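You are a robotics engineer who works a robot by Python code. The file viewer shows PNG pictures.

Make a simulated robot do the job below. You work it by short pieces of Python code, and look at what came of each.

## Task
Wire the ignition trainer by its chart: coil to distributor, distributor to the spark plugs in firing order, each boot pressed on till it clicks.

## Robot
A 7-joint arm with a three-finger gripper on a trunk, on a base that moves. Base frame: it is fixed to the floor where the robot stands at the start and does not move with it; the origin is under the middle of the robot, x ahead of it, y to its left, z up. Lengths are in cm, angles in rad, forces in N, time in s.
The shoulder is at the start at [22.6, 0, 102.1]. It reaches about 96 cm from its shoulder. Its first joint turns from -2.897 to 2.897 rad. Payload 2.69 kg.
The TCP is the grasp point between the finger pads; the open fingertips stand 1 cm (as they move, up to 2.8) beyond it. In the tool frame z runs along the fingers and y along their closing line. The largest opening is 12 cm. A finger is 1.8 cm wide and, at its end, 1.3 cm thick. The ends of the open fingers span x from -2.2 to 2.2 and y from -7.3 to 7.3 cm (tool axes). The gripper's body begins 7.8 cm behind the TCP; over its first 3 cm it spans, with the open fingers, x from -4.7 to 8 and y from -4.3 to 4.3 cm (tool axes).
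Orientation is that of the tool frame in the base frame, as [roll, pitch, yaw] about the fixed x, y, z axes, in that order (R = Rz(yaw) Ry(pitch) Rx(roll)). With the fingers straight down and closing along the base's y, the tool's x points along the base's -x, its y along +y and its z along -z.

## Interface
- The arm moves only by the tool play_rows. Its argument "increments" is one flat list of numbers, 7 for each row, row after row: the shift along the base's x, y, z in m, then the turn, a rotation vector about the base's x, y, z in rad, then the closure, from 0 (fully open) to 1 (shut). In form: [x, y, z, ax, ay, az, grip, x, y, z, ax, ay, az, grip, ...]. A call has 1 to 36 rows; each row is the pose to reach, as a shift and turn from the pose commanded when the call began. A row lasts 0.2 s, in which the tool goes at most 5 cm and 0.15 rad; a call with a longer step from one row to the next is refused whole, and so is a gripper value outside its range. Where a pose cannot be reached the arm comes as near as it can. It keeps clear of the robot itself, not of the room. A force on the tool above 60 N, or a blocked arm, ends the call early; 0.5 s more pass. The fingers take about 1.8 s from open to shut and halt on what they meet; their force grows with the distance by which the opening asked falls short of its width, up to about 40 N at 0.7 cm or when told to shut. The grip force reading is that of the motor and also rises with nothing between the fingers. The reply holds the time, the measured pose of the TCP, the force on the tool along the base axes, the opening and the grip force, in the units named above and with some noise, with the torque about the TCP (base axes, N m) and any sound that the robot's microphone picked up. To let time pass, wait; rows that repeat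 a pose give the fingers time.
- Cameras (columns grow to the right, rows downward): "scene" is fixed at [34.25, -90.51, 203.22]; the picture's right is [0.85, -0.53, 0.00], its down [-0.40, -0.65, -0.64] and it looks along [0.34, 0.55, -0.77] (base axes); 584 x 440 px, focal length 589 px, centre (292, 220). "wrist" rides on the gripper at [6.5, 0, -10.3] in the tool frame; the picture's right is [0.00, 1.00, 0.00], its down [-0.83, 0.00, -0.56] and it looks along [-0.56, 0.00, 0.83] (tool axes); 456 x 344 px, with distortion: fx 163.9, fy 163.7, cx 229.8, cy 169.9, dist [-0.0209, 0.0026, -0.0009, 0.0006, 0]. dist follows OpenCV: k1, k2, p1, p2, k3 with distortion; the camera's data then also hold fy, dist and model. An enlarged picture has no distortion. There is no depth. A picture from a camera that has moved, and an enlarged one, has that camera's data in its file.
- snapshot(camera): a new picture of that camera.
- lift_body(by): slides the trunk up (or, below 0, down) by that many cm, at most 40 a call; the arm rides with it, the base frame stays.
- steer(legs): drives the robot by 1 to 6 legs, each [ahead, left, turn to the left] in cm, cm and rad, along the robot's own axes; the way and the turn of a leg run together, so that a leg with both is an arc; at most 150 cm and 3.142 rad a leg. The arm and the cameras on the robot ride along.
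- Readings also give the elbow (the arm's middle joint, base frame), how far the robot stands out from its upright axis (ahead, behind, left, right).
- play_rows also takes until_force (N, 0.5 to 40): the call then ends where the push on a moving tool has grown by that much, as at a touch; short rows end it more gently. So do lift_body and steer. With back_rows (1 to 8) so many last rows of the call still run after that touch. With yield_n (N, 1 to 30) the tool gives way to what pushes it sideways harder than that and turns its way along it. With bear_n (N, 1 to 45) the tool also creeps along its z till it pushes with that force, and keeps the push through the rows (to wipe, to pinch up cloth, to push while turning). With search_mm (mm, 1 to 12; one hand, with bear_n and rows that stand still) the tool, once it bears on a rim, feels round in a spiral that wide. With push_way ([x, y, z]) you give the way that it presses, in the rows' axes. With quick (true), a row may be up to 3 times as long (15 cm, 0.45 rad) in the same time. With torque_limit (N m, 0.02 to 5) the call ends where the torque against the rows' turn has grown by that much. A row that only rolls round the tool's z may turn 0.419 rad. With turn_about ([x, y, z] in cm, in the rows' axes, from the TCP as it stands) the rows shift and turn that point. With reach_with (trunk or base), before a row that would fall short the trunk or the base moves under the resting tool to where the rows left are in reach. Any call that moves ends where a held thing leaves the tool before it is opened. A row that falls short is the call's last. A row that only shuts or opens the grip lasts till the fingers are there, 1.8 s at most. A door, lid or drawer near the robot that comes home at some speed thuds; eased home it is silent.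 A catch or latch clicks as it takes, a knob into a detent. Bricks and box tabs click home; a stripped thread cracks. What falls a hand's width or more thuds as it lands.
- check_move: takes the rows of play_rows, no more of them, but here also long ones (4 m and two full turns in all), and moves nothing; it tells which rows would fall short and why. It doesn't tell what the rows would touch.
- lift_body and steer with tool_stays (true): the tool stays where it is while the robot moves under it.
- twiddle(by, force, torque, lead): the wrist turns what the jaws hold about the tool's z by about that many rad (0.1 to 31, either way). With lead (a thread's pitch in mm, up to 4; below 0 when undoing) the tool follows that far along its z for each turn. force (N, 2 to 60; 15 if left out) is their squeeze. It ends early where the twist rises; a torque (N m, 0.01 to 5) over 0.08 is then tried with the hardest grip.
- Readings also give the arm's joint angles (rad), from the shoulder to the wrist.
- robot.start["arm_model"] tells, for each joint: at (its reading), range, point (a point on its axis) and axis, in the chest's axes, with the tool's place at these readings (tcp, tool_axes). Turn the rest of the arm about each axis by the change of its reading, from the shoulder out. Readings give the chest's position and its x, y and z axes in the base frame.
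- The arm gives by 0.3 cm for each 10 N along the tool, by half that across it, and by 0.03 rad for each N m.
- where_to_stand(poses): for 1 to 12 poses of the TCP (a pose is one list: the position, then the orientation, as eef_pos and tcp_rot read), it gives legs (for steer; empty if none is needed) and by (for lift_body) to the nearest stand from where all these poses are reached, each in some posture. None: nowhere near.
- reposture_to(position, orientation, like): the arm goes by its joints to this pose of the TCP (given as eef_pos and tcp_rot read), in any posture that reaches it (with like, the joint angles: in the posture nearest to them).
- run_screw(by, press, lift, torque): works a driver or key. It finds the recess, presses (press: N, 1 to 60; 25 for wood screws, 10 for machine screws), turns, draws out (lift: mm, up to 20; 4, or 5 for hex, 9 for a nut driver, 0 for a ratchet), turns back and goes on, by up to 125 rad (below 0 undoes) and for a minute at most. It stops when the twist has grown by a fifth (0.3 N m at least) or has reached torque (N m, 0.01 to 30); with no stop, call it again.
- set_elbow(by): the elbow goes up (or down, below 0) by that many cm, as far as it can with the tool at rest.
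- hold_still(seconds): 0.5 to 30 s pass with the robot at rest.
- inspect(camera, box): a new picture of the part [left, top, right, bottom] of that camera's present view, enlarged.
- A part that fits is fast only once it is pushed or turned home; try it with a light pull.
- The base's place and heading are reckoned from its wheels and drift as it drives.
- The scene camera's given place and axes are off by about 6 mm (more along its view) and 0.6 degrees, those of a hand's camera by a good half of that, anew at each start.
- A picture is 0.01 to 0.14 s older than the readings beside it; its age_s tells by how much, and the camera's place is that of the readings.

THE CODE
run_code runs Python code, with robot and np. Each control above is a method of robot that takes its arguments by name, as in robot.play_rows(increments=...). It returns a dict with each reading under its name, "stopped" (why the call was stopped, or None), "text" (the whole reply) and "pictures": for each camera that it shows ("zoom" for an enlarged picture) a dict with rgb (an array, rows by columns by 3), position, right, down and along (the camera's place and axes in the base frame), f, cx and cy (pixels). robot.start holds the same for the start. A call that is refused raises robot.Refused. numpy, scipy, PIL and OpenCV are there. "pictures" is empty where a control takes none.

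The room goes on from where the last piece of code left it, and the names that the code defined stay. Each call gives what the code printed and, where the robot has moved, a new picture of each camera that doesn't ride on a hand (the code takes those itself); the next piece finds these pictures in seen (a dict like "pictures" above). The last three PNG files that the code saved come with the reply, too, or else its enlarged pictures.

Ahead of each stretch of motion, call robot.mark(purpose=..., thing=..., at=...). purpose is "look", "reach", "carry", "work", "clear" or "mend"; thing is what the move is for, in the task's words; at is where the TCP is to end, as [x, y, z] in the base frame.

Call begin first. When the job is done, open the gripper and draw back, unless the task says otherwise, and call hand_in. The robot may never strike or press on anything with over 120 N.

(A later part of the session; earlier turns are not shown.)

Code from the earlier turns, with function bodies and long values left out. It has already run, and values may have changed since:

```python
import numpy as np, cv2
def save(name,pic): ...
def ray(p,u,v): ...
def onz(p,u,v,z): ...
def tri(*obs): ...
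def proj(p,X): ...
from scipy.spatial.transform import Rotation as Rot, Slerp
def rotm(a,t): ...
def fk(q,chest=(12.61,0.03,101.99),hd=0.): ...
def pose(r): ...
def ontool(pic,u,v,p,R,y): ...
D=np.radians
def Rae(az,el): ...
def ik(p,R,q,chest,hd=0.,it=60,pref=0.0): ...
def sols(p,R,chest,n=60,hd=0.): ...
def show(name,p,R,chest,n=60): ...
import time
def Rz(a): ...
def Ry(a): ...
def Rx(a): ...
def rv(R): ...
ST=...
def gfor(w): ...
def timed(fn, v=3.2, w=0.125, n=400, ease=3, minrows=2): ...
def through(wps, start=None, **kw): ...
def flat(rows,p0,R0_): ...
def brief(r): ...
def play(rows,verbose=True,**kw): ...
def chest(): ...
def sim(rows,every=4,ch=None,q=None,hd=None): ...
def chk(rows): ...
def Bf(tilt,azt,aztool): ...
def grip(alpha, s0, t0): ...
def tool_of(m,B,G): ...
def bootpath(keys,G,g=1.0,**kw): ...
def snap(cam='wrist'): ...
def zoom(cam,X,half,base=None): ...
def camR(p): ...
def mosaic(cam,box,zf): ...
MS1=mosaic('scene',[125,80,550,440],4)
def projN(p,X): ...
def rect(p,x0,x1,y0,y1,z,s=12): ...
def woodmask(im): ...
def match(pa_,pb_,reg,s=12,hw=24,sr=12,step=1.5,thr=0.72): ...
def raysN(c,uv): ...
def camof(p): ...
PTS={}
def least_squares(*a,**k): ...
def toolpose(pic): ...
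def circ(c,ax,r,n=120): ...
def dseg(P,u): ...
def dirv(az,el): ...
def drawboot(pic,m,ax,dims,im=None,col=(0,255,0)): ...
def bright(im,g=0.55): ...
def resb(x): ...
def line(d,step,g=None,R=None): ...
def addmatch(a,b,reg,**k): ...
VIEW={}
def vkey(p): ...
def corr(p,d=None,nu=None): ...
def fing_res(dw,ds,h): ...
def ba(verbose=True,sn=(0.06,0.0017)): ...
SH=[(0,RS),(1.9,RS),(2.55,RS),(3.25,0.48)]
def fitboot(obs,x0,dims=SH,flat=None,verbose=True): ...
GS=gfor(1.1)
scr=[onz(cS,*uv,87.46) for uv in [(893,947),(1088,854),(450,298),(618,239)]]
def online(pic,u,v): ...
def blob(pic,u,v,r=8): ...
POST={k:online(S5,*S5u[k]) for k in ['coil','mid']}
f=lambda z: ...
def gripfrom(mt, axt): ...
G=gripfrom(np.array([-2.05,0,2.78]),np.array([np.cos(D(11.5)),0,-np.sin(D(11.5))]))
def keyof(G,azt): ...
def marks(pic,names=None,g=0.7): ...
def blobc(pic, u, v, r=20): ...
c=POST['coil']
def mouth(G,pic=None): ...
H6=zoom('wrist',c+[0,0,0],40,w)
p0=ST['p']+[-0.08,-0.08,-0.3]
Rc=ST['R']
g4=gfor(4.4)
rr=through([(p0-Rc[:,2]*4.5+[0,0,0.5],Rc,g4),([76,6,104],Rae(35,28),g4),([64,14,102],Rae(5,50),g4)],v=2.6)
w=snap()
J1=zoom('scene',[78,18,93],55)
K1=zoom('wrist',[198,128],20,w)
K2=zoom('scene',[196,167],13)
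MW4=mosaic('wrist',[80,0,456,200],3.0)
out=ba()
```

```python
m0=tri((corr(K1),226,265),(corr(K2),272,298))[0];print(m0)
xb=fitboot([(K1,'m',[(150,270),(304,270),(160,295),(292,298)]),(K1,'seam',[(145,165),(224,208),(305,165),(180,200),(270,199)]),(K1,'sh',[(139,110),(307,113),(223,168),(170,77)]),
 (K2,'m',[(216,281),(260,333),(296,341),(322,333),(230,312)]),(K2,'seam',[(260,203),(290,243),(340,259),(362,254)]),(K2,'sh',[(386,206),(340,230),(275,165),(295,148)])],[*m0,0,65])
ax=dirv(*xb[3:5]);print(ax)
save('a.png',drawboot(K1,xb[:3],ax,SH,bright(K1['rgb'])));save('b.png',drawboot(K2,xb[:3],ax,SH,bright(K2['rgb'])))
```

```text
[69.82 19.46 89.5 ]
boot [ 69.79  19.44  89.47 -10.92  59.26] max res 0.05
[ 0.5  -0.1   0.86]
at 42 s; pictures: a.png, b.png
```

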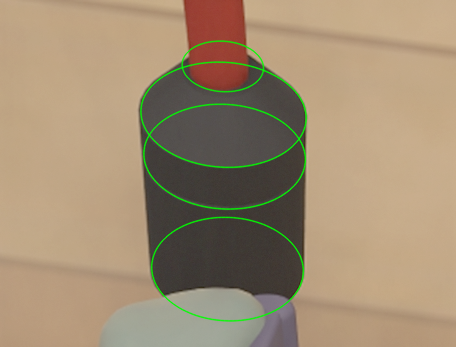

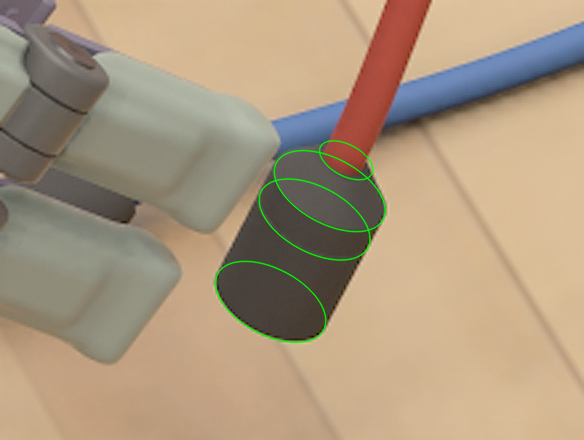

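```python
from scipy.optimize import minimize
RODP=dict(lb=14.0,mb=8.0,kt=0.7)
def skewN(v):
    K=np.zeros(v.shape[:-1]+(3,3));K[...,0,1]=-v[...,2];K[...,0,2]=v[...,1];K[...,1,0]=v[...,2];K[...,1,2]=-v[...,0];K[...,2,0]=-v[...,1];K[...,2,1]=v[...,0];return K
FLIP=np.diag([1.,-1,-1])
def rod(neck,B,Lc,Lb,th0=None,end=None,N=20,par=None,table=True,pin=None,mb=None):
    # clamped at neck with frame B (z along the cable). end=(mouth,Bend) clamps the far boot; pin fixes its mouth only
    par=par or RODP;l=Lc/N;EI=par['lb']**3;mb=mb or par['mb']*(1 if Lb<4 else 1.35)
    ks=np.ones((N+1,1))*np.array([1,1,par['kt']])*EI/l;ks[0]*=2;ks[-1]*=2
    ls=np.r_[np.full(N,l),Lb];ws=np.r_[np.full(N,l),mb]
    def shape(th):
        E=Rot.from_rotvec(th).as_matrix();Rs_=np.empty((N+1,3,3));R=B
        for i in range(N+1): R=R@E[i];Rs_[i]=R
        X=np.vstack([neck,neck+np.cumsum(Rs_[:,:,2]*ls[:,None],0)]);return X,Rs_
    def f(x):
        th=x.reshape(-1,3);X,Rs_=shape(th);Gx=np.zeros_like(X);e=0.5*(ks*th*th).sum()
        e+=(ws*(X[:-1,2]+X[1:,2])/2).sum()-ws.sum()*neck[2];Gx[:-1,2]+=ws/2;Gx[1:,2]+=ws/2;T=np.zeros(3)
        if table:
            rad=np.r_[np.full(N+1,0.37),0.9];d=np.maximum(0,86+rad-X[:,2]);e+=30*(d*d).sum();Gx[:,2]-=60*d
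        if pin is not None:
            d=X[-1]-pin;e+=40*d@d;Gx[-1]+=80*d
        if end is not None:
            d=X[-1]-end[0];e+=40*d@d;Gx[-1]+=80*d;w_=rv(Rs_[-1]@(end[1]@FLIP).T);e+=3000*w_@w_;T=6000*w_
        F=np.cumsum(Gx[::-1],0)[::-1][1:];M=np.cumsum(np.cross(X,Gx)[::-1],0)[::-1][1:]-np.cross(X[:-1],F)+T
        Ml=np.einsum('nji,nj->ni',Rs_,M);a=np.linalg.norm(th,axis=1)[:,None,None]+1e-9;K=skewN(th)
        Jr=np.eye(3)-(1-np.cos(a))/a**2*K+(a-np.sin(a))/a**3*(K@K)
        return e,(ks*th+np.einsum('nji,nj->ni',Jr,Ml)).ravel()
    x0=np.zeros(3*(N+1)) if th0 is None else th0.ravel()
    s=minimize(f,x0,jac=True,method='L-BFGS-B',options=dict(maxiter=600,maxcor=30));th=s.x.reshape(-1,3);X,Rs_=shape(th)
    return dict(X=X,R=Rs_,th=th,E=s.fun,mouth=X[-1],B=Rs_[-1]@FLIP)
neckC=POST['coil']+[0,0,1.5];LR=29.4
print('span',np.linalg.norm((xb[:2]-neckC[:2])))
th0=np.tile([0,0.12,0],(21,1)).astype(float)
for lb in [11,12,13,14,15,16]:
  for mb in [4,8,14]:
    s=rod(neckC,Rz(170.7),LR,3.25,th0,par=dict(lb=lb,mb=mb,kt=0.7),table=False);print(lb,mb,s['mouth'],'tilt %.0f'%np.degrees(np.arccos(s['B'][2,2])),'top %.1f'%s['X'][:,2].max())
```

```text
span 21.31655755757736
11 4 [72.3  19.09 83.74] tilt 21 top 103.8
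11 8 [74.89 18.66 81.6 ] tilt 13 top 103.5
11 14 [77.25 18.28 79.8 ] tilt 7 top 103.1
12 4 [68.92 19.64 87.92] tilt 32 top 104.7
12 8 [71.96 19.14 84.62] tilt 21 top 104.2
12 14 [74.84 18.67 82.05] tilt 12 top 103.7
13 4 [65.87 20.14 93.42] tilt 46 top 105.7
13 8 [69.02 19.63 88.4 ] tilt 31 top 104.9
13 14 [72.3  19.09 84.71] tilt 19 top 104.3
14 4 [ 63.82  20.48 100.59] tilt 63 top 107.3
14 8 [66.35 20.06 93.18] tilt 43 top 105.9
14 14 [69.74 19.51 87.93] tilt 27 top 104.9
15 4 [ 63.93  20.46 109.82] tilt 86 top 110.5
15 8 [64.38 20.39 99.2 ] tilt 58 top 107.2
15 14 [67.35 19.9  91.84] tilt 37 top 105.7
16 4 [ 68.94  19.64 121.49] tilt 117 top 121.5
16 8 [ 63.8   20.48 106.71] tilt 76 top 109.4
16 14 [65.35 20.23 96.61] tilt 49 top 106.8
at 42 s; pictures: none, as the robot has not moved
```

```python
RODP.update(lb=13.7,mb=11)
s0_=rod(neckC,Rz(170.7),LR,3.25,th0);print(s0_['mouth'],np.degrees(np.arccos(s0_['B'][2,2])))
def plotrods(rods,name='a.png',pts=()):
    im=np.full((620,1240,3),255,np.uint8)
    def P1(X): return np.stack([(45-X[...,1])*6+10,(130-X[...,0])*6+60],-1)
    def P2(X): return np.stack([(45-X[...,1])*6+630,(150-X[...,2])*6+10],-1)
    for P in (P1,P2):
        for k,X in POST.items(): cv2.circle(im,tuple(P(X).astype(int).tolist()),5,(0,0,0),1)
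        for i,X in enumerate(rods): cv2.polylines(im,[P(np.array(X)).astype(np.int32)],False,[(220,0,0),(0,0,220),(0,150,0),(200,120,0),(150,0,150),(0,150,150)][i%6],2)
    cv2.polylines(im,[P1(np.array(scr)[[0,1,3,2]]).astype(np.int32)],True,(90,90,90),1);cv2.line(im,(630,394),(1240,394),(0,0,0),1)
    cv2.polylines(im,[P1(np.array([[102,-7,0],[100,-50,0]])).astype(np.int32)],True,(90,90,90),1)
    save(name,im[:520])
def carry_sim(neck,B,Lc,Lb,s,path):
    for m,Bm in path: s=rod(neck,B,Lc,Lb,s['th'],end=(m,Bm))
    return s
res=[]
for dyaw in [0,60,115,190]:
    Bs=s0_['B'];azs=-9.3;path=[]
    for u in np.linspace(0.1,1,8):
        a=D(170.7+u*96);rad=21.3+(13-21.3)*u;m=np.r_[neckC[:2]+rad*np.array([np.cos(a),np.sin(a)]),89.5+6.3*u]
        path.append((m,Rz(dyaw*u)@Rz(-9.3)@Ry(-0+31*(1-u))@Rz(9.3)@(Rz(-9.3)@Ry(31)@Rz(9.3)).T@Bs))
    s=carry_sim(neckC,Rz(170.7),LR,3.25,s0_,path);X=s['X'];res.append(X);print(dyaw,'x range',X[:,0].min().round(1),X[:,0].max().round(1),'top',X[:,2].max().round(1))
plotrods(res)
```

```text
[68.96 19.64 88.83] 30.390042818054052
0 x range 88.9 90.9 top 110.4
60 x range 89.3 90.9 top 110.4
115 x range 89.7 90.9 top 110.4
190 x range 90.0 90.8 top 110.4
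at 42 s; pictures: a.png
```

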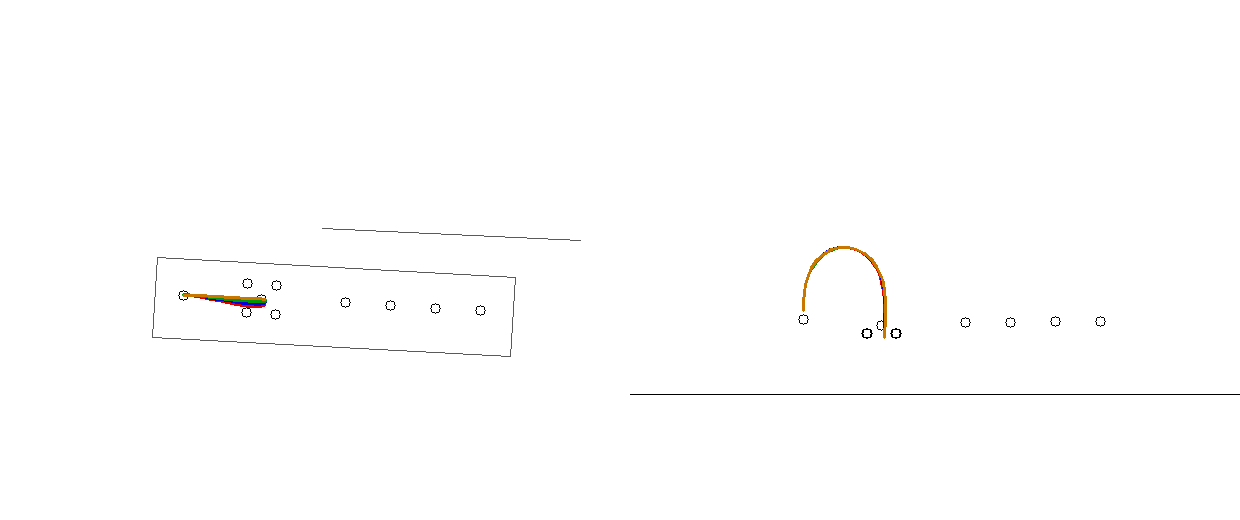

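```python
def Bfrom(ax,aztool):
    ax=ax/np.linalg.norm(ax);return Bf(np.degrees(np.arccos(ax[2])),np.degrees(np.arctan2(ax[1],ax[0])),aztool)
G=grip(25,2.2,-0.8);Bb=Bfrom(ax,-15);pg,Rg=tool_of(xb[:3],Bb,G);print(pg,Rg[:,2])
rr=through([(pg-Rg[:,2]*4.0,Rg,g4),(pg,Rg,g4)],v=1.8);sim(rr,3)
robot.mark(purpose='reach',thing='red lead, free boot',at=[round(float(v),1) for v in pg])
r=play(rr)
w=snap();L1=zoom('wrist',[230,155],40,w);L2=zoom('scene',xb[:3]+[0,0,2],20)
save('a.png',drawboot(L1,xb[:3],ax,SH,bright(L1['rgb'])));save('b.png',drawboot(L2,xb[:3],ax,SH,bright(L2['rgb'])))
print(mouth(G,w),xb[:3],ax)
```

```text
[70.07 19.51 93.22] [ 0.54 -0.17 -0.83]
0  [ 64.1  14.3 101.8] [-1.56  1.57  0.96  2.33 -1.47 -1.55  2.31] elb [ 26.  36. 104.] wr [ 49.  13. 120.]
3  [65.5 17.7 99.9] [-1.59  1.49  1.01  2.2  -1.55 -1.5   2.65] elb [ 25.  36. 101.] wr [ 52.  19. 119.]
6  [67.7 20.2 96.9] [-1.57  1.44  1.07  2.07 -1.59 -1.48  2.91] elb [26. 36. 99.] wr [ 55.  24. 116.]
9  [69.9 19.7 93.5] [-1.54  1.41  1.15  2.05 -1.52 -1.42  2.91] elb [27. 36. 97.] wr [ 57.  24. 113.]
10  [70.1 19.5 93.2] [-1.54  1.41  1.16  2.05 -1.51 -1.41  2.91] elb [27. 36. 97.] wr [ 57.  23. 113.]
clock: 44.8
eef_pos: [70.0, 19.44, 93.32]
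tcp_rot: [3.092, -0.603, -0.224]
ft_force: [0.5, -0.3, 0.7]
moment: [0.0, 0.02, 0.01]
width: 4.41
finger_force: 0.0
joint angles: [-1.525, 1.37, 1.134, 2.053, -1.485, -1.452, 2.911]
elbow: [27.59, 35.42, 95.59]
joints allow a turn about the tool's z of: [0.0, -5.934]
trunk travel left (down, up): [-59.7, 1.6]
robot x, y, heading: [0.06, -0.01, -0.002]
stands out: [73.1, 30.6, 42.4, 30.6]
chest position: [12.68, 0.14, 101.78]
chest axes: [[1.0, 0.0, 0.0], [0.0, 1.0, 0.0001], [0.0, -0.0001, 1.0]]
off [-0.07 -0.07  0.1 ] ang 0.006
(array([69.7 , 19.5 , 89.47]), array([ 0.5 , -0.09,  0.86])) [69.79 19.44 89.47] [ 0.5  -0.1   0.86]
at 45 s; pictures: scene, a.png, b.png
```

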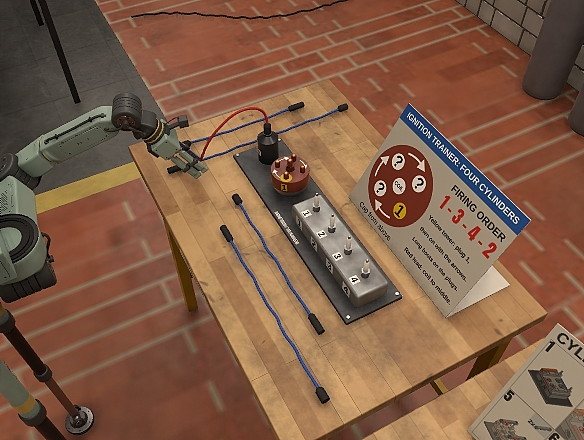

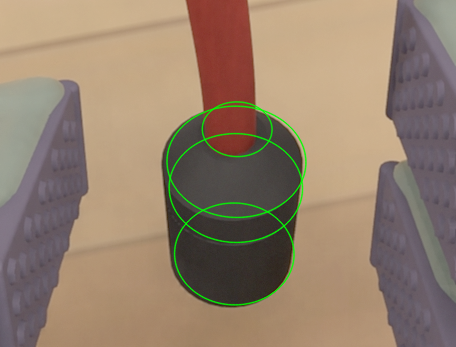

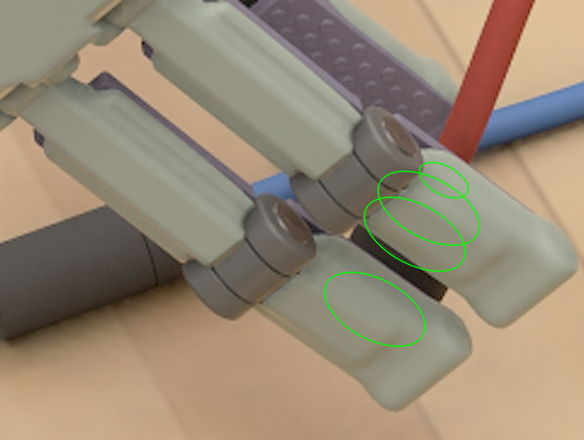

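```python
r=play([(ST['p'],ST['R'],GS)]*2,verbose=False);print(brief(r))
w=snap();L3=zoom('wrist',[230,155],36,w)
m,a=mouth(G,w);save('a.png',drawboot(L3,m,a,SH,bright(L3['rgb'])))
c=POST['mid']
keys=[keyof(G,-11),[71,17,93,28,-5,-10],[77,8.5,100,17,20,5],[85,3.8,102,5,40,17],[c[0],c[1],c[2]+1.6,0,40,20]]
rr=bootpath(keys,G,GS,v=2.2,w=0.1);sim(rr,3)
```

```text
{'stopped': None, 'clock': 46.2, 'eef_pos': [70.0, 19.44, 93.32], 'tcp_rot': [3.092, -0.603, -0.224], 'ft_force': [-0.9, 0.3, -0.2], 'moment': [-0.03, 0.02, 0.05], 'width': 1.97, 'finger_force': 29.9, 'joint angles': [-1.525, 1.37, 1.134, 2.053, -1.485, -1.452, 2.911], 'elbow': [27.59, 35.42, 95.59]}
0  [70.1 19.3 93.7] [-1.52  1.38  1.13  2.06 -1.49 -1.45  2.89] elb [28. 36. 97.] wr [ 57.  23. 113.]
3  [71.6 16.2 97.8] [-1.46  1.46  1.09  2.1  -1.44 -1.43  2.65] elb [ 30.  36. 100.] wr [ 57.  19. 116.]
6  [ 73.9  12.  101.5] [-1.36  1.55  1.07  2.13 -1.34 -1.41  2.37] elb [ 33.  35. 103.] wr [ 58.  13. 119.]
9  [ 77.2   7.8 104.1] [-1.22  1.64  1.11  2.14 -1.15 -1.43  2.07] elb [ 38.  33. 106.] wr [ 59.   7. 119.]
12  [ 81.9   4.2 105.4] [-1.04  1.73  1.22  2.07 -0.91 -1.49  1.83] elb [ 43.  29. 109.] wr [ 62.  -0. 118.]
15  [ 87.2   2.6 103.8] [-0.89  1.74  1.36  1.94 -0.71 -1.5   1.75] elb [ 48.  25. 109.] wr [ 67.  -4. 114.]
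17  [ 88.6   2.5 102.5] [-0.87  1.72  1.4   1.91 -0.65 -1.48  1.74] elb [ 48.  25. 108.] wr [ 69.  -5. 112.]
at 46 s; pictures: scene, a.png
```

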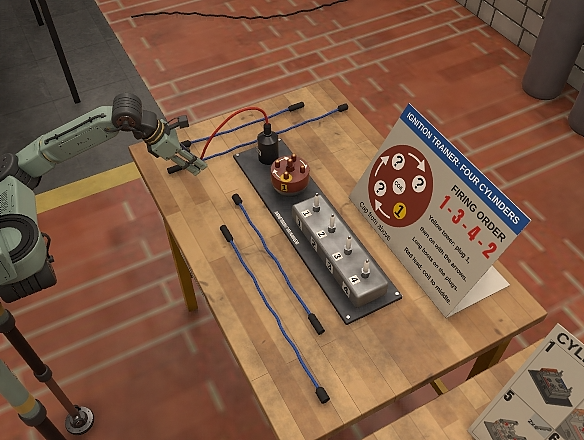

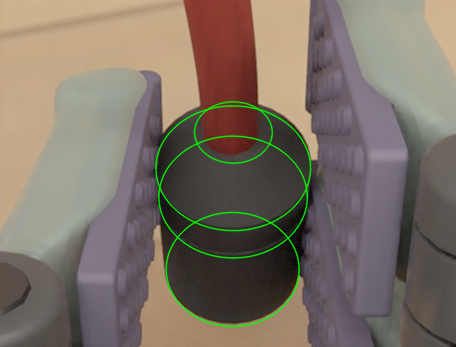

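```python
robot.mark(purpose='carry',thing='red lead, boot to the middle tower',at=[round(float(v),1) for v in rr[-1][0]])
r=play(rr,verbose=False);print(brief(r))
w=snap();M1=zoom('wrist',c+[0,0,0.5],55,w);M2=zoom('scene',c+[0,0,2],20)
m,a=mouth(G,w);print(m,a,c)
save('a.png',drawboot(M1,m,a,SH,marks(M1)));save('b.png',drawboot(M2,m,a,SH,marks(M2)))
```

```text
{'stopped': None, 'clock': 50.2, 'eef_pos': [88.54, 2.53, 102.5], 'tcp_rot': [-3.137, -1.137, 0.344], 'ft_force': [-0.3, -0.2, 0.0], 'moment': [0.0, 0.0, -0.01], 'width': 1.97, 'finger_force': 29.5, 'joint angles': [-0.862, 1.695, 1.386, 1.913, -0.632, -1.492, 1.754], 'elbow': [48.27, 24.97, 107.41]}
[90.14  3.01 99.12] [-0.  0.  1.] [90.16  3.09 97.49]
mid [232.19 181.17]
T1 [284.34 322.09]
T2 [345.28 164.3 ]
T3 [111.06 250.54]
T4 [188.95 108.92]
mid [348.65 333.42]
T2 [533.96 429.61]
T3 [166.48 351.81]
T4 [404.96 262.66]
at 50 s; pictures: scene, a.png, b.png
```

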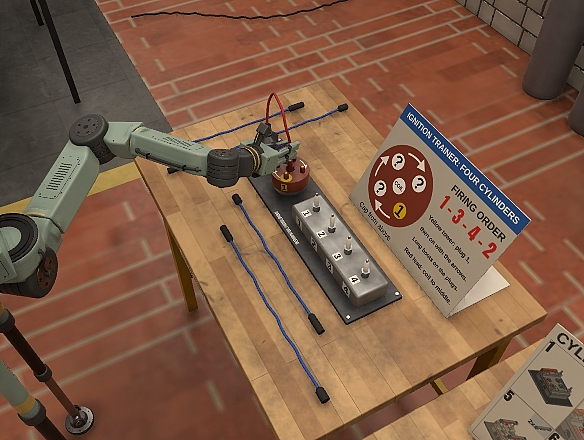

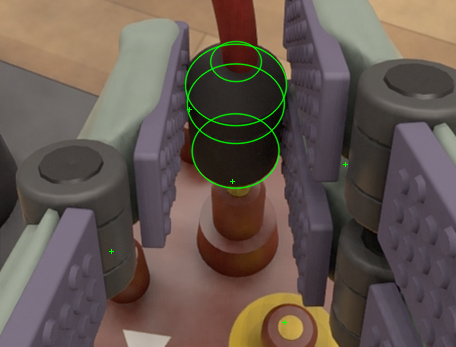

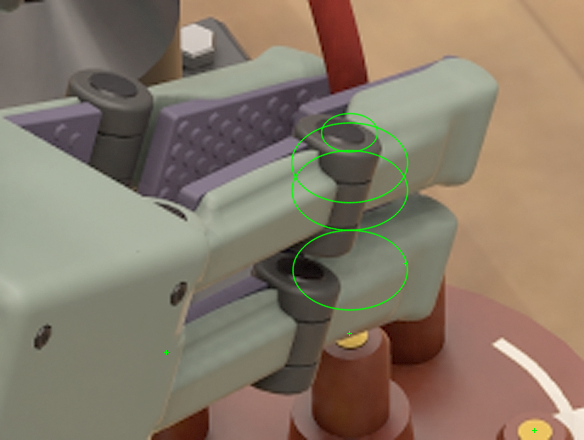

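```python
PTS['T1'].append((M1,*blobc(M1,290,327)));PTS['mid'].append((M1,237.5,186))
# the cap is rigid and level: tie its towers together
def upd():
    out=ba(False);POST.update({k:v for k,v in out.items() if k in POST});return out
out=upd();print(out['mid'],out['T1'],VIEW[vkey(M1)])
def cmouth(G,pic):
    # boot mouth in the calibrated world, allowing for this view's noise
    c0_=corr(pic,None,np.zeros(6));c1_=corr(pic);p,R=toolpose(pic);dR=camR(c1_)@camR(c0_).T
    p=c1_['position']+dR@(p-c0_['position']);R=dR@R;B=R@G[1].T;return p-B@G[0],B[:,2]
m,a=cmouth(G,M1);print(m,a,POST['mid']-m)
save('a.png',drawboot(M1,m,a,SH,marks(M1)))
```

```text
[90.07  2.98 97.6 ] [87.55  0.71 96.2 ] [-0.04 -0.04  0.    0.   -0.    0.  ]
[90.17  3.08 99.14] [-0.  0.  1.] [-0.1  -0.1  -1.54]
mid [237.22 185.37]
T1 [289.83 326.97]
T2 [350.35 167.5 ]
T3 [114.93 254.65]
T4 [192.96 111.73]
at 50 s; pictures: a.png
```

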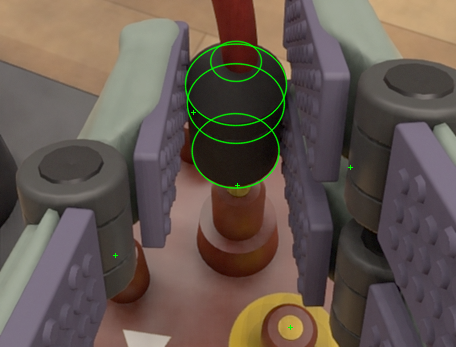

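```python
def press(dxy,travel,name,over=0.65,F=22,gap=1.5):
    p0=ST['p']+np.r_[dxy,0];zs=[]
    z=0
    while z<travel+over-1e-6:
        z+=0.45 if z<gap-0.5 else (0.24 if z<travel-0.7 else 0.13);zs.append(min(z,travel+over))
    robot.mark(purpose='work',thing='press '+name,at=[round(float(v),1) for v in p0-[0,0,travel]])
    r=play([(p0-[0,0,z],ST['R'],GS) for z in zs],until_force=F);return r
r=press([-0.13,-0.1],3.3,'red boot onto the middle tower')
w=snap();print(mouth(G,w))
M3=zoom('wrist',c+[0,0,0],45,w);save('a.png',bright(M3['rgb'],0.6));M4=zoom('scene',c,20);save('b.png',bright(M4['rgb'],0.7))
```

```text
clock: 54.3
eef_pos: [88.36, 2.38, 99.14]
tcp_rot: [3.137, -1.15, 0.351]
ft_force: [3.1, -0.1, 10.7]
moment: [0.08, -0.27, 0.04]
width: 1.97
finger_force: 29.7
joint angles: [-0.869, 1.646, 1.447, 1.944, -0.55, -1.48, 1.707]
elbow: [48.5, 25.12, 105.03]
joints allow a turn about the tool's z of: [1.571, -6.283]
trunk travel left (down, up): [-59.7, 1.6]
robot x, y, heading: [0.06, -0.01, -0.002]
stands out: [92.4, 30.6, 31.6, 30.6]
chest position: [12.56, 0.03, 101.97]
chest axes: [[1.0, 0.0, 0.0009], [0.0, 1.0, 0.0001], [-0.0009, -0.0001, 1.0]]
heard: snap
off [-0.08 -0.03  0.63] ang 0.016
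(array([90.07,  2.98, 95.69]), array([-0.02,  0.  ,  1.  ]))
at 54 s; pictures: scene, a.png, b.png
```

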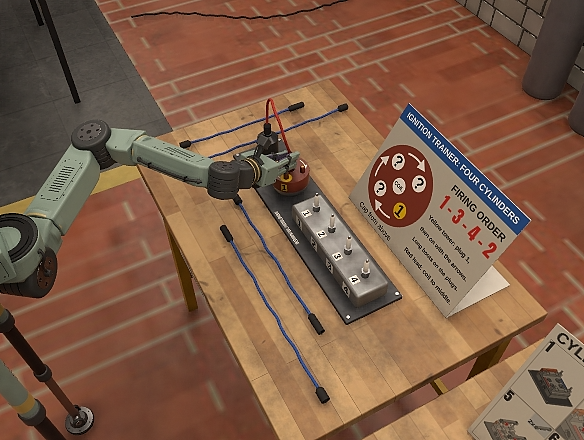

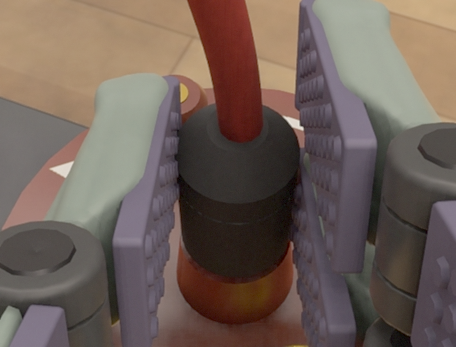

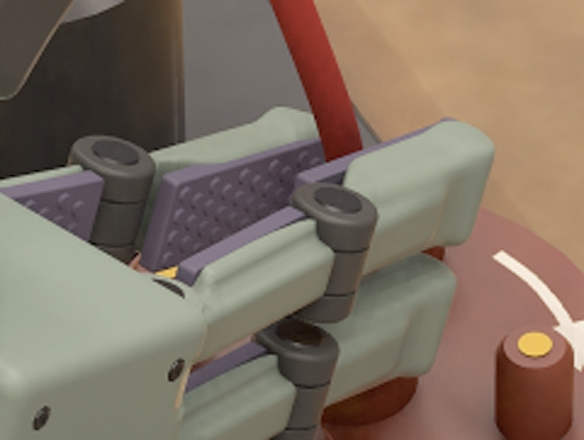

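```python
def pull(name,up=0.95):
    p0=ST['p'].copy();robot.mark(purpose='work',thing='light pull on '+name,at=[round(float(v),1) for v in p0+[0,0,up]])
    r=play([(p0+[0,0,z],ST['R'],GS) for z in [0.45*up,0.8*up,up,up,up]],verbose=False);print(r['text'].split('moment')[0],[l for l in r['text'].split('\n') if 'heard' in l or 'stop' in l]);print('off',(pose(r)[0]-ST['p']))
    return r
r=pull('red boot on the middle tower');print(mouth(G))
cS=corr(MS1)
fl,fr,br=[onz(cS,*uv,86.0) for uv in [(895,470),(1284,950),(1539,818)]];print(fl,fr,br)
dv=(br-fr);dv/=np.linalg.norm(dv)
def onplane(pic,u,v,P,n):
    o,d=ray(pic,u,v);return o+d*((P-o)@n)/(d@n)
nside=np.cross(dv,[0,0,1]);tr=onplane(cS,1623,562,fr,nside);tl=onplane(cS,1136,93,fl,nside);print(tl,tr)
CH=(fl,fr,tr,tl)
print('block base',[onz(cS,*uv,87.2) for uv in [(668,548),(925,908),(1048,852)]])
for z in [91.5,92,92.5]: print(z,[onz(cS,*uv,z)[:2] for uv in [(668,503),(928,870),(1052,813),(782,460)]])
print('table',[onz(cS,*uv,86.0) for uv in [(14,265),(724,27),(1689,932),(640,1400),(330,840)]])
for nm,uv in dict(T2s=((461,493),(440,462)),T2l=((742,937),(783,1008)),T3s=((776,1232),(799,1282)),T1s=((264,250),(224,263)),T1l=((655,118),(713,98)),T4s=((852,117),(888,104))).items():
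    n_,m_=[onz(cS,*u,87.0) for u in uv];print(nm,'neck',n_,'mouth',m_,np.degrees(np.arctan2(*(n_-m_)[[1,0]])))
```

```text
clock: 55.4
eef_pos: [88.48, 2.36, 99.15]
tcp_rot: [-3.136, -1.127, 0.344]
ft_force: [-2.1, -0.3, -9.8]
mean force: [-1.08, -0.11, -8.26]
 []
off [ 0.04 -0.05 -0.31]
(array([90.04,  2.89, 95.66]), array([0.01, 0.01, 1.  ]))
[102.3   -7.42  86.  ] [100.28 -49.43  86.  ] [119.29 -50.37  86.  ]
[117.18  -8.15 112.32] [115.11 -50.16 112.27]
block base [array([85.13, -6.26, 87.2 ]), array([ 83.78, -37.06,  87.2 ]), array([ 92.13, -37.66,  87.2 ])]
91.5 [array([85.19, -6.17]), array([ 83.52, -37.09]), array([ 91.78, -37.62]), array([93.38, -6.82])]
92 [array([84.96, -6.55]), array([ 83.3 , -37.33]), array([ 91.52, -37.86]), array([93.12, -7.19])]
92.5 [array([84.73, -6.92]), array([ 83.08, -37.56]), array([ 91.27, -38.09]), array([92.86, -7.56])]
table [array([58.84, 42.29, 86.  ]), array([117.86,  39.17,  86.  ]), array([121.04, -60.58,  86.  ]), array([ 55.49, -52.6 ,  86.  ]), array([ 56.78, -14.43,  86.  ])]
T2s neck [75.95  5.04 87.  ] mouth [76.05  8.22 87.  ] -91.72236346792961
T2l neck [ 73.82 -33.14  87.  ] mouth [ 73.35 -38.17  87.  ] 84.60634204342202
T3s neck [ 65.88 -49.02  87.  ] mouth [ 65.42 -51.91  87.  ] 81.04081178294878
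T1s neck [74.75 33.28 87.  ] mouth [71.7  33.52 87.  ] -4.4752067479186275
T1l neck [106.68  31.3   87.  ] mouth [111.74  31.03  87.  ] 176.9602683398841
T4s neck [119.67  23.6   87.  ] mouth [122.92  23.45  87.  ] 177.3682409465236
at 55 s; pictures: scene
```

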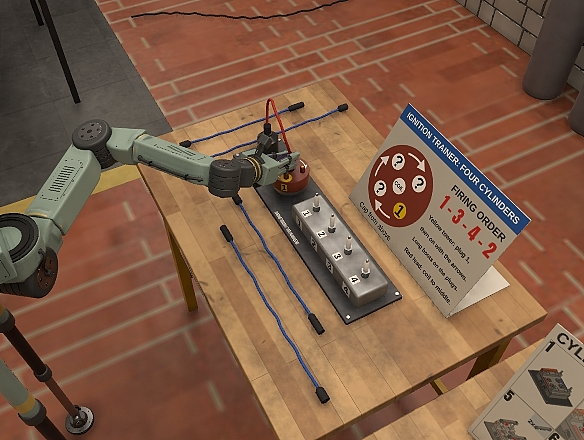

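```python
def cyl(c,r,z0,z1,r1=None,n=16,dz=0.4):
    r1=r if r1 is None else r1;t=np.linspace(0,2*np.pi,n,endpoint=False);out=[]
    for z in np.linspace(z0,z1,max(2,int((z1-z0)/dz)+1)):
        rr_=r+(r1-r)*(z-z0)/(z1-z0+1e-9);out.append(np.c_[c[0]+rr_*np.cos(t),c[1]+rr_*np.sin(t),np.full(n,z)])
    return np.vstack(out)
def quad(a,b,c,d,s=1.0):
    a,b,c,d=map(np.array,(a,b,c,d));u=np.linspace(0,1,int(np.linalg.norm(b-a)/s)+2)[:,None,None];v=np.linspace(0,1,int(np.linalg.norm(d-a)/s)+2)[None,:,None]
    return ((1-u)*(1-v)*a+u*(1-v)*b+u*v*c+(1-u)*v*d).reshape(-1,3)
def dens(X,s=0.5):
    d=np.r_[0,np.cumsum(np.linalg.norm(np.diff(X,axis=0),axis=1))];t=np.arange(0,d[-1],s);return np.stack([np.interp(t,d,X[:,i]) for i in range(3)],1)
ON={'coil','mid'};CABLES={}
def obstacles(skip=()):
    O={};m=POST['mid'];c=POST['coil']
    O['cap']=(np.vstack([cyl(m,5,88,94.3,n=40,dz=1)]+[cyl(m,r_,94.3,94.31,n=40) for r_ in np.arange(1.5,5,0.5)]+[cyl(m,1.15,94.3,95.8)]),0)
    O['coilbody']=(np.vstack([cyl(c,2.7,87,94.8,n=24,dz=1),cyl(c,2.7,94.8,96.2,1.15,n=24),cyl(c,1.15,96.2,96.65)]),0)
    for k,X in POST.items():
        if k in skip: continue
        if k[0]=='P':
            P=[cyl(X,1.0,91.5,93.6),cyl(X,0.55,93.6,97.3),cyl(X,0.3,97.3,X[2])]
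            if k in ON: P+=[cyl(X,0.9,X[2]-3,X[2]+1.45),cyl(X,0.9,X[2]+1.45,X[2]+2.2,0.45)]
        else:
            P=[cyl(X,0.68,X[2]-1.8,X[2])]
            if k in ON: P+=[cyl(X,1.0,X[2]-1.8,X[2]+0.75),cyl(X,1.0,X[2]+0.75,X[2]+1.45,0.45)]
        O[k]=(np.vstack(P),0)
    O['block']=(quad([85.1,-6.2,91.5],[83.5,-37.1,91.5],[92,-37.6,91.5],[93.5,-6.8,91.5]),0)
    O['board']=(quad([82.8,22.5,87.2],[79.5,-39.5,87.2],[94.8,-40.3,87.2],[98.1,21.6,87.2],1.5),0)
    O['chart']=(quad(*CH,1.5),0)
    for k,X in CABLES.items():
        if k not in skip: O['cable_'+k]=(dens(X),0.37)
    return O
def sdbox(Q,lo,hi):
    c=(np.array(lo)+hi)/2;h=(np.array(hi)-lo)/2;d=np.abs(Q-c)-h;return np.linalg.norm(np.maximum(d,0),axis=1)+np.minimum(d.max(1),0)
def sdcap(Q,a,b,r):
    d=b-a;t=np.clip((Q-a)@d/(d@d),0,1);return np.linalg.norm(Q-a-t[:,None]*d,axis=1)-r
def toolboxes(w):
    h=w/2;tip=2.75
    return dict(f1=((-0.9,-h-1.3,-2),(0.9,-h,tip)),f2a=((0.4,h,-2),(2.2,h+1.3,tip)),f2b=((-2.2,h,-2),(-0.4,h+1.3,tip)),
      k1=((-1,-max(h+1.9,3.2),-7.8),(1,-h,-1.4)),k2=((-2.3,h,-7.8),(2.3,max(h+1.9,3.2),-1.4)),body=((-2.9,-4.3,-13.8),(2.9,4.3,-7.8)),side=((-4.9,-1.8,-14),(-2.9,1.8,-9.3)),
      cam=((5.2,-1.6,-13.3),(9.2,1.6,-9.4)),stalk=((2.9,-0.8,-15),(7,0.8,-11.5)),link=((-3.6,-3.6,-20),(3.6,3.6,-13.8)))
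def clear(p,R,w,O,P=None,A=None,top=3):
    res=[];Bx=toolboxes(w)
    for k,(X,r_) in O.items():
        Q=(X-p)@R
        for b,(lo,hi) in Bx.items(): res.append((sdbox(Q,lo,hi).min()-r_,b,k))
        if P is not None:
            res.append((sdcap(X,P[5]-2*A[5],P[5]+2*A[5],4.3).min()-r_,'wrist',k));res.append((sdcap(X,P[3],P[5],4.4).min()-r_,'fore',k));res.append((sdcap(X,P[3]-2*A[3],P[3]+2*A[3],5.3).min()-r_,'elbow',k))
    for b,(lo,hi) in Bx.items():
        C=np.array([[x,y,z] for x in (lo[0],hi[0]) for y in (lo[1],hi[1]) for z in (lo[2],hi[2])])@R.T+p;res.append((C[:,2].min()-86,b,'table'))
    if P is not None:
        res.append((P[5][2]-6-86,'wrist','table'))
        if P[3][0]>48: res.append((P[3][2]-7-86,'elbow','table'))
    res.sort(key=lambda x:x[0]);return ['%.1f %s/%s'%x for x in res[:top]]
def sim(rows,every=4,ch=None,q=None,hd=None,O=None,top=2):
    c,h=chest();c=ch if ch is not None else c;h=hd if hd is not None else h
    q=np.array(ST['last']['joint angles']) if q is None else q
    for i,(p,R,g) in enumerate(rows):
        q,ok,P=ik(p,R,q,c,h,pref=0.005)
        if i%every==0 or i==len(rows)-1 or not ok:
            s=''
            if O is not None:
                _,_,P,A=fk(q,c,h);s=clear(p,R,max(2,12*(1-g)),O,P,A,top)
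            print(i,'' if ok else 'FAIL',p.round(1),q,'elb',P[3].round(0),s)
    return q
CABLES['red']=res[1][:-1]+np.linspace(0,1,21)[:,None]*(POST['mid']+[0,0,1.45]-res[1][-2])
G12=gripfrom(np.array([-2.05,0,2.83]),np.array([np.cos(D(12)),0,-np.sin(D(12))]))
O=obstacles(skip=['T2'])
for az in [95,100,105,110,115,120]:
    p,R=tool_of(POST['T2']-[0,0,1.78],Rz(az),G12);print(az,clear(p,R,3.2,O,top=5),p-23.5*R[:,2])
```

```text
95 ['-0.9 body/P1', '0.1 f2b/cap', '0.5 k1/P1', '0.8 link/P2', '1.2 f1/mid'] [ 94.6  -24.76 101.88]
100 ['-0.1 body/P1', '-0.0 f2b/cap', '0.9 k1/P1', '1.2 f1/cap', '1.3 f1/T1'] [ 96.79 -24.47 101.88]
105 ['0.0 f2b/cap', '0.9 body/P1', '1.2 f1/cap', '1.4 f1/T1', '1.5 f1/mid'] [ 98.94 -23.99 101.88]
110 ['-0.0 f2b/cap', '1.2 f1/cap', '1.5 f1/T1', '1.7 f1/mid', '1.8 body/P1'] [101.05 -23.33 101.88]
115 ['-0.0 f2b/cap', '1.2 f1/cap', '1.7 f1/T1', '1.8 f1/mid', '2.5 f2a/cap'] [103.09 -22.48 101.88]
120 ['0.0 f2b/cap', '1.2 f1/cap', '1.5 link/chart', '1.9 f1/T1', '2.0 f1/mid'] [105.05 -21.46 101.88]
at 55 s; pictures: none, as the robot has not moved
```

```python
def rod(neck,B,Lc,Lb,th0=None,end=None,N=20,par=None,table=True,fr=None,mb=None,obst=None,it=400):
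    par=par or RODP;l=Lc/N;EI=par['lb']**3;mb=mb or par['mb']*(1 if Lb<4 else 1.35)
    ks=np.ones((N+1,1))*np.array([1,1,par['kt']])*EI/l;ks[0]*=2;ks[-1]*=2
    ls=np.r_[np.full(N,l),Lb];ws=np.r_[np.full(N,l),mb];rad=np.r_[np.full(N,0.37),0.7,0.8];KC=60
    def shape(th):
        E=Rot.from_rotvec(th).as_matrix();Rs_=np.empty((N+1,3,3));R=B
        for i in range(N+1): R=R@E[i];Rs_[i]=R
        X=np.vstack([neck,neck+np.cumsum(Rs_[:,:,2]*ls[:,None],0)]);return X,Rs_
    def f(x):
        th=x.reshape(-1,3);X,Rs_=shape(th);Gx=np.zeros_like(X);e=0.5*(ks*th*th).sum()
        e+=(ws*(X[:-1,2]+X[1:,2])/2).sum()-ws.sum()*neck[2];Gx[:-1,2]+=ws/2;Gx[1:,2]+=ws/2;T=np.zeros(3)
        if table:
            d=np.maximum(0,86+rad-X[:,2]);e+=KC*(d*d).sum();Gx[:,2]-=2*KC*d
        if fr is not None:
            dx=X[:,:2]-fr[0][:,:2];n=np.sqrt((dx*dx).sum(1)+0.02);e+=(fr[1]*n).sum();Gx[:,:2]+=(fr[1]/n)[:,None]*dx
        if end is not None:
            d=X[-1]-end[0];e+=400*d@d;Gx[-1]+=800*d;w_=rv(Rs_[-1]@(end[1]@FLIP).T);e+=20000*w_@w_;T=40000*w_
        F=np.cumsum(Gx[::-1],0)[::-1][1:];M=np.cumsum(np.cross(X,Gx)[::-1],0)[::-1][1:]-np.cross(X[:-1],F)+T
        Ml=np.einsum('nji,nj->ni',Rs_,M);a=np.linalg.norm(th,axis=1)[:,None,None]+1e-9;K=skewN(th)
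        Jr=np.eye(3)-(1-np.cos(a))/a**2*K+(a-np.sin(a))/a**3*(K@K)
        return e,(ks*th+np.einsum('nji,nj->ni',Jr,Ml)).ravel()
    x0=np.zeros(3*(N+1)) if th0 is None else th0.ravel()
    s=minimize(f,x0,jac=True,method='L-BFGS-B',options=dict(maxiter=it,maxcor=30));th=s.x.reshape(-1,3);X,Rs_=shape(th)
    return dict(X=X,R=Rs_,th=th,mouth=X[-1],B=Rs_[-1]@FLIP,N=2*KC*np.maximum(0,86+rad-X[:,2]))
def dragsim(rows,G,Lc,Lheld,Lfree,s=None,mu=0.8,every=4,O=None):
    out=[]
    for i,(p,R,g) in enumerate(rows):
        B=R@G[1].T;neck=p-B@G[0]+B[:,2]*Lheld
        if s is None: s=rod(neck,B,Lc,Lfree,None,it=300)
        th=s['th'].copy();th[0]=rv(B.T@s['R'][0])
        s1=rod(neck,B,Lc,Lfree,th,fr=(s['X'],mu*s['N']),it=150)
        s=rod(neck,B,Lc,Lfree,s1['th'],fr=(s['X'],mu*s1['N']),it=150);out.append(s)
        if i%every==0 or i==len(rows)-1:
            ez=s['B'][:,2];t=''
            if O is not None:
                Xd=dens(s['X']);dd=[(np.min(np.linalg.norm(Xd[:,None]-X[None,::2],axis=2))-0.4-r_,k) for k,(X,r_) in O.items()];t='%.1f %s'%min(dd)
            Q=(dens(s['X'])[6:]-p)@R;dg=min((sdbox(Q,*b).min(),k) for k,b in toolboxes(2).items())
            print(i,'neck',neck.round(0),'free mouth',s['mouth'].round(1),'tilt %.0f az %.0f'%(np.degrees(np.arccos(ez[2])),np.degrees(np.arctan2(ez[1],ez[0]))),t,'hand %.1f %s'%dg)
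    return out
G=grip(12,2.45,-0.46);c=POST['T2']
k2=[[76.05,8.2,87,90,-92,-92],[76.3,7.5,93,90,-97,-100],[77.5,5,105,78,-135,-165],[81,1,113,55,-150,-225],[88,-1.5,109,22,-150,-248],[c[0],c[1],c[2]+1.6,0,-150,-252]]
rr=bootpath(k2,G,GS,v=2.4,w=0.12);print(len(rr))
t=time.time();ss=dragsim(rr,G,37.8,3.25,5.2,O=O,every=3);print(time.time()-t)
plotrods([CABLES['red']]+[s['X'] for s in ss[::6]]+[ss[-1]['X']])
for sh in [(34,-12),(34,-20),(36,-26)]:
    ch=(sh[0]-10,sh[1],102);print(sh)
    q,ok,P=ik(*rr[0][:2],[-1,1.9,1.4,2,-1.7,-1.6,-2.5],ch);sim(rr,5,ch=ch,q=q,O=O)
```

```text
.1 f2b/cable_red', '10.2 f1/cable_red']
23 FAIL [ 84.3  -3.7 113.9] [-0.11  2.16  2.57  0.88 -1.49 -2.01  0.54] elb [ 66. -10. 120.] ['7.2 f2b/cable_red', '9.4 f1/cable_red']
24 FAIL [ 85.7  -4.  113.2] [-0.1   2.16  2.57  0.91 -1.48 -2.01  0.63] elb [ 66. -11. 120.] ['6.4 f2b/cable_red', '8.3 f2a/cable_red']
25 FAIL [ 87.1  -4.1 112.2] [-0.09  2.16  2.57  0.93 -1.48 -2.01  0.72] elb [ 66. -11. 120.] ['5.7 f2b/cable_red', '7.2 f2a/cable_red']
26 FAIL [ 88.6  -4.  110.9] [-0.09  2.16  2.57  0.97 -1.5  -2.01  0.79] elb [ 66. -11. 120.] ['5.0 f2b/cable_red', '6.0 f2a/cable_red']
27 FAIL [ 89.8  -3.7 109. ] [-0.1   2.16  2.57  1.01 -1.53 -2.01  0.83] elb [ 66. -11. 120.] ['4.2 f2b/cable_red', '4.8 f2a/cable_red']
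28 FAIL [ 90.8  -3.2 106.9] [-0.11  2.16  2.57  1.06 -1.56 -2.01  0.85] elb [ 66. -10. 120.] ['3.7 f2b/cable_red', '3.8 f2a/cable_red']
29 FAIL [ 91.6  -2.7 104.9] [-0.12  2.16  2.57  1.1  -1.58 -2.01  0.86] elb [ 66. -10. 120.] ['3.2 f1/cable_red', '3.2 f2a/cable_red']
30 FAIL [ 92.4  -2.2 102.8] [-0.13  2.16  2.57  1.14 -1.61 -2.01  0.87] elb [ 65. -10. 120.] ['2.5 f1/cable_red', '3.0 f2a/cable_red']
31 FAIL [ 92.9  -1.8 101.3] [-0.14  2.15  2.57  1.14 -1.62 -2.01  0.89] elb [ 66. -10. 119.] ['2.2 f1/cable_red', '2.5 f1/mid']
32 FAIL [ 93.1  -1.6 100.8] [-0.14  2.14  2.57  1.13 -1.61 -2.01  0.9 ] elb [ 66. -10. 119.] ['2.1 f1/cable_red', '2.1 f1/mid']
(34, -20)
0  [76.   5.1 89.8] [-1.43  1.82  1.46  1.9  -1.65 -1.68 -2.  ] elb [ 42.  14. 111.] ['0.7 f2a/table', '0.9 f1/table']
5  [ 76.    3.8 100. ] [-1.34  1.95  1.34  1.72 -1.82 -1.9  -1.64] elb [ 45.  11. 116.] ['7.4 body/cable_red', '7.5 f1/cap']
10 FAIL [ 76.3   2.6 106.8] [-1.2   2.16  1.5   1.55 -1.94 -2.01 -1.05] elb [ 48.   6. 122.] ['8.4 side/cable_red', '8.8 body/cable_red']
11 FAIL [ 76.6   2.2 108. ] [-1.18  2.16  1.52  1.56 -1.91 -2.01 -0.98] elb [ 49.   6. 122.] ['8.8 side/cable_red', '9.4 body/cable_red']
12 FAIL [ 76.9   1.8 109.2] [-1.16  2.16  1.54  1.57 -1.87 -2.01 -0.9 ] elb [ 49.   6. 122.] ['9.5 side/cable_red', '10.2 body/cable_red']
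13 FAIL [ 77.2   1.3 110.4] [-1.13  2.16  1.56  1.58 -1.82 -2.01 -0.82] elb [ 50.   5. 122.] ['10.3 side/cable_red', '10.5 k2/cable_red']
14 FAIL [ 77.6   0.8 111.5] [-1.1   2.16  1.59  1.58 -1.76 -2.01 -0.73] elb [ 51.   5. 122.] ['10.6 k2/cable_red', '10.7 f2b/cable_red']
15 FAIL [ 77.9   0.3 112.5] [-1.07  2.16  1.62  1.57 -1.69 -2.01 -0.62] elb [ 52.   4. 122.] ['10.8 k2/cable_red', '10.8 f2b/cable_red']
16 FAIL [ 78.3  -0.2 113.5] [-1.02  2.16  1.66  1.55 -1.61 -2.01 -0.5 ] elb [ 53.   4. 122.] ['10.8 f2b/cable_red', '11.0 k2/cable_red']
17 FAIL [ 78.8  -0.7 114.3] [-0.94  2.16  1.74  1.49 -1.52 -2.01 -0.36] elb [ 55.   2. 122.] ['10.8 f2b/cable_red', '11.2 k2/cable_red']
18 FAIL [ 79.4  -1.3 114.9] [-0.11  1.95  2.57  0.03 -1.32 -2.01  0.64] elb [ 69. -18. 112.] ['10.7 f2b/cable_red', '11.4 k2/cable_red']
19 FAIL [ 80.   -1.8 115.2] [-0.08  1.93  2.57  0.03 -1.24 -2.01  0.74] elb [ 69. -19. 112.] ['10.4 f2b/cable_red', '11.4 k2/cable_red']
20 FAIL [ 80.8  -2.3 115.1] [-0.05  1.91  2.57  0.03 -1.17 -2.01  0.83] elb [ 69. -20. 111.] ['9.8 f2b/cable_red', '11.1 k2/cable_red']
21 FAIL [ 81.8  -2.8 114.9] [-0.03  1.88  2.57  0.03 -1.12 -2.01  0.93] elb [ 69. -21. 110.] ['9.0 f2b/cable_red', '10.7 k2/cable_red']
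22 FAIL [ 83.   -3.2 114.4] [-0.01  1.86  2.57  0.03 -1.09 -2.01  1.02] elb [ 69. -22. 109.] ['8.1 f2b/cable_red', '10.2 f1/cable_red']
23 FAIL [ 84.3  -3.7 113.9] [ 0.01  1.84  2.57  0.03 -1.07 -2.01  1.11] elb [ 69. -22. 109.] ['7.2 f2b/cable_red', '9.3 wrist/chart']
24 FAIL [ 85.7  -4.  113.2] [ 0.03  1.82  2.57  0.03 -1.06 -2.01  1.2 ] elb [ 70. -23. 108.] ['6.4 f2b/cable_red', '8.3 f2a/cable_red']
25 FAIL [ 87.1  -4.1 112.2] [ 0.04  1.8   2.57  0.03 -1.07 -2.01  1.29] elb [ 70. -23. 107.] ['5.7 f2b/cable_red', '7.2 f2a/cable_red']
26 FAIL [ 88.6  -4.  110.9] [ 0.05  1.78  2.57  0.03 -1.09 -2.01  1.38] elb [ 70. -24. 107.] ['5.0 f2b/cable_red', '6.0 f2a/cable_red']
27 FAIL [ 89.8  -3.7 109. ] [ 0.05  1.75  2.57  0.03 -1.12 -2.01  1.43] elb [ 70. -24. 106.] ['4.2 f2b/cable_red', '4.8 f2a/cable_red']
28 FAIL [ 90.8  -3.2 106.9] [ 0.04  1.72  2.57  0.03 -1.14 -2.01  1.47] elb [ 70. -24. 105.] ['3.7 f2b/cable_red', '3.8 f2a/cable_red']
29 FAIL [ 91.6  -2.7 104.9] [ 0.04  1.69  2.57  0.03 -1.16 -2.01  1.49] elb [ 70. -23. 103.] ['2.8 wrist/chart', '3.2 f1/cable_red']
30 FAIL [ 92.4  -2.2 102.8] [ 0.03  1.67  2.57  0.03 -1.19 -2.01  1.51] elb [ 70. -23. 102.] ['1.7 wrist/chart', '2.5 f1/cable_red']
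31 FAIL [ 92.9  -1.8 101.3] [ 0.03  1.65  2.57  0.03 -1.2  -2.01  1.53] elb [ 70. -23. 102.] ['0.9 wrist/chart', '1.9 fore/chart']
32 FAIL [ 93.1  -1.6 100.8] [ 0.03  1.64  2.57  0.03 -1.21 -2.01  1.53] elb [ 70. -23. 101.] ['0.6 wrist/chart', '1.6 fore/chart']
(36, -26)
0  [76.   5.1 89.8] [-1.54  1.8   1.46  1.85 -1.62 -1.67 -1.85] elb [ 41.   9. 110.] ['0.7 f2a/table', '0.9 f1/table']
5  [ 76.    3.8 100. ] [-1.45  1.94  1.35  1.68 -1.78 -1.89 -1.49] elb [ 44.   7. 116.] ['7.4 body/cable_red', '7.5 f1/cap']
10 FAIL [ 76.3   2.6 106.8] [-1.3   2.16  1.51  1.52 -1.88 -2.01 -0.91] elb [ 47.   2. 122.] ['8.4 side/cable_red', '8.8 body/cable_red']
11 FAIL [ 76.6   2.2 108. ] [-1.28  2.16  1.52  1.53 -1.84 -2.01 -0.84] elb [ 48.   1. 122.] ['8.8 side/cable_red', '9.4 body/cable_red']
12 FAIL [ 76.9   1.8 109.2] [-1.26  2.16  1.53  1.55 -1.79 -2.01 -0.76] elb [ 48.   1. 122.] ['9.5 side/cable_red', '10.2 body/cable_red']
13 FAIL [ 77.2   1.3 110.4] [-1.24  2.16  1.55  1.57 -1.74 -2.01 -0.68] elb [ 49.   1. 122.] ['10.3 side/cable_red', '10.5 k2/cable_red']
14 FAIL [ 77.6   0.8 111.5] [-1.22  2.16  1.57  1.57 -1.67 -2.01 -0.59] elb [ 50.   1. 122.] ['10.6 k2/cable_red', '10.7 f2b/cable_red']
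15 FAIL [ 77.9   0.3 112.5] [-1.19  2.16  1.59  1.58 -1.6  -2.01 -0.49] elb [ 50.   0. 122.] ['10.8 k2/cable_red', '10.8 f2b/cable_red']
16 FAIL [ 78.3  -0.2 113.5] [-1.16  2.16  1.62  1.57 -1.51 -2.01 -0.38] elb [ 51.  -0. 122.] ['10.8 f2b/cable_red', '11.0 k2/cable_red']
17 FAIL [ 78.8  -0.7 114.3] [-1.11  2.16  1.66  1.55 -1.43 -2.01 -0.25] elb [ 52.  -1. 122.] ['10.8 f2b/cable_red', '11.2 k2/cable_red']
18 FAIL [ 79.4  -1.3 114.9] [-1.04  2.16  1.73  1.49 -1.34 -2.01 -0.12] elb [ 54.  -2. 122.] ['10.7 f2b/cable_red', '11.4 k2/cable_red']
19 FAIL [ 80.   -1.8 115.2] [-0.37  2.16  2.57  0.69 -1.54 -2.01  0.34] elb [ 66. -16. 120.] ['10.4 f2b/cable_red', '11.4 k2/cable_red']
20 FAIL [ 80.8  -2.3 115.1] [-0.36  2.16  2.57  0.74 -1.49 -2.01  0.41] elb [ 66. -17. 120.] ['9.8 f2b/cable_red', '11.1 k2/cable_red']
21 FAIL [ 81.8  -2.8 114.9] [-0.35  2.16  2.57  0.79 -1.45 -2.01  0.47] elb [ 66. -17. 120.] ['9.0 f2b/cable_red', '10.7 k2/cable_red']
22 FAIL [ 83.   -3.2 114.4] [-0.34  2.16  2.57  0.84 -1.42 -2.01  0.54] elb [ 66. -17. 120.] ['8.1 f2b/cable_red', '10.0 wrist/chart']
23 FAIL [ 84.3  -3.7 113.9] [-0.32  2.16  2.57  0.88 -1.4  -2.01  0.62] elb [ 66. -18. 120.] ['7.2 f2b/cable_red', '9.4 wrist/chart']
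24 FAIL [ 85.7  -4.  113.2] [-0.31  2.16  2.57  0.92 -1.39 -2.01  0.7 ] elb [ 67. -18. 120.] ['6.4 f2b/cable_red', '8.3 f2a/cable_red']
25 FAIL [ 87.1  -4.1 112.2] [-0.3   2.16  2.57  0.95 -1.39 -2.01  0.78] elb [ 67. -18. 120.] ['5.7 f2b/cable_red', '7.2 f2a/cable_red']
26 FAIL [ 88.6  -4.  110.9] [-0.3   2.16  2.57  0.99 -1.41 -2.01  0.85] elb [ 67. -19. 120.] ['5.0 f2b/cable_red', '6.0 f2a/cable_red']
27 FAIL [ 89.8  -3.7 109. ] [-0.31  2.16  2.57  1.04 -1.43 -2.01  0.89] elb [ 67. -18. 120.] ['4.2 f2b/cable_red', '4.8 f2a/cable_red']
28 FAIL [ 90.8  -3.2 106.9] [-0.31  2.16  2.57  1.09 -1.45 -2.01  0.91] elb [ 67. -18. 120.] ['3.7 f2b/cable_red', '3.8 f2a/cable_red']
29 FAIL [ 91.6  -2.7 104.9] [-0.35  2.16  2.52  1.15 -1.45 -2.01  0.92] elb [ 66. -17. 120.] ['3.2 f1/cable_red', '3.2 f2a/cable_red']
30  [ 92.4  -2.2 102.8] [-0.37  2.16  2.5   1.19 -1.46 -2.    0.93] elb [ 66. -17. 120.] ['2.5 f1/cable_red', '3.0 f2a/cable_red']
32  [ 93.1  -1.6 100.8] [-0.37  2.11  2.5   1.14 -1.44 -1.99  0.98] elb [ 67. -16. 118.] ['2.1 f1/cable_red', '2.1 f1/mid']
at 55 s; pictures: a.png
```

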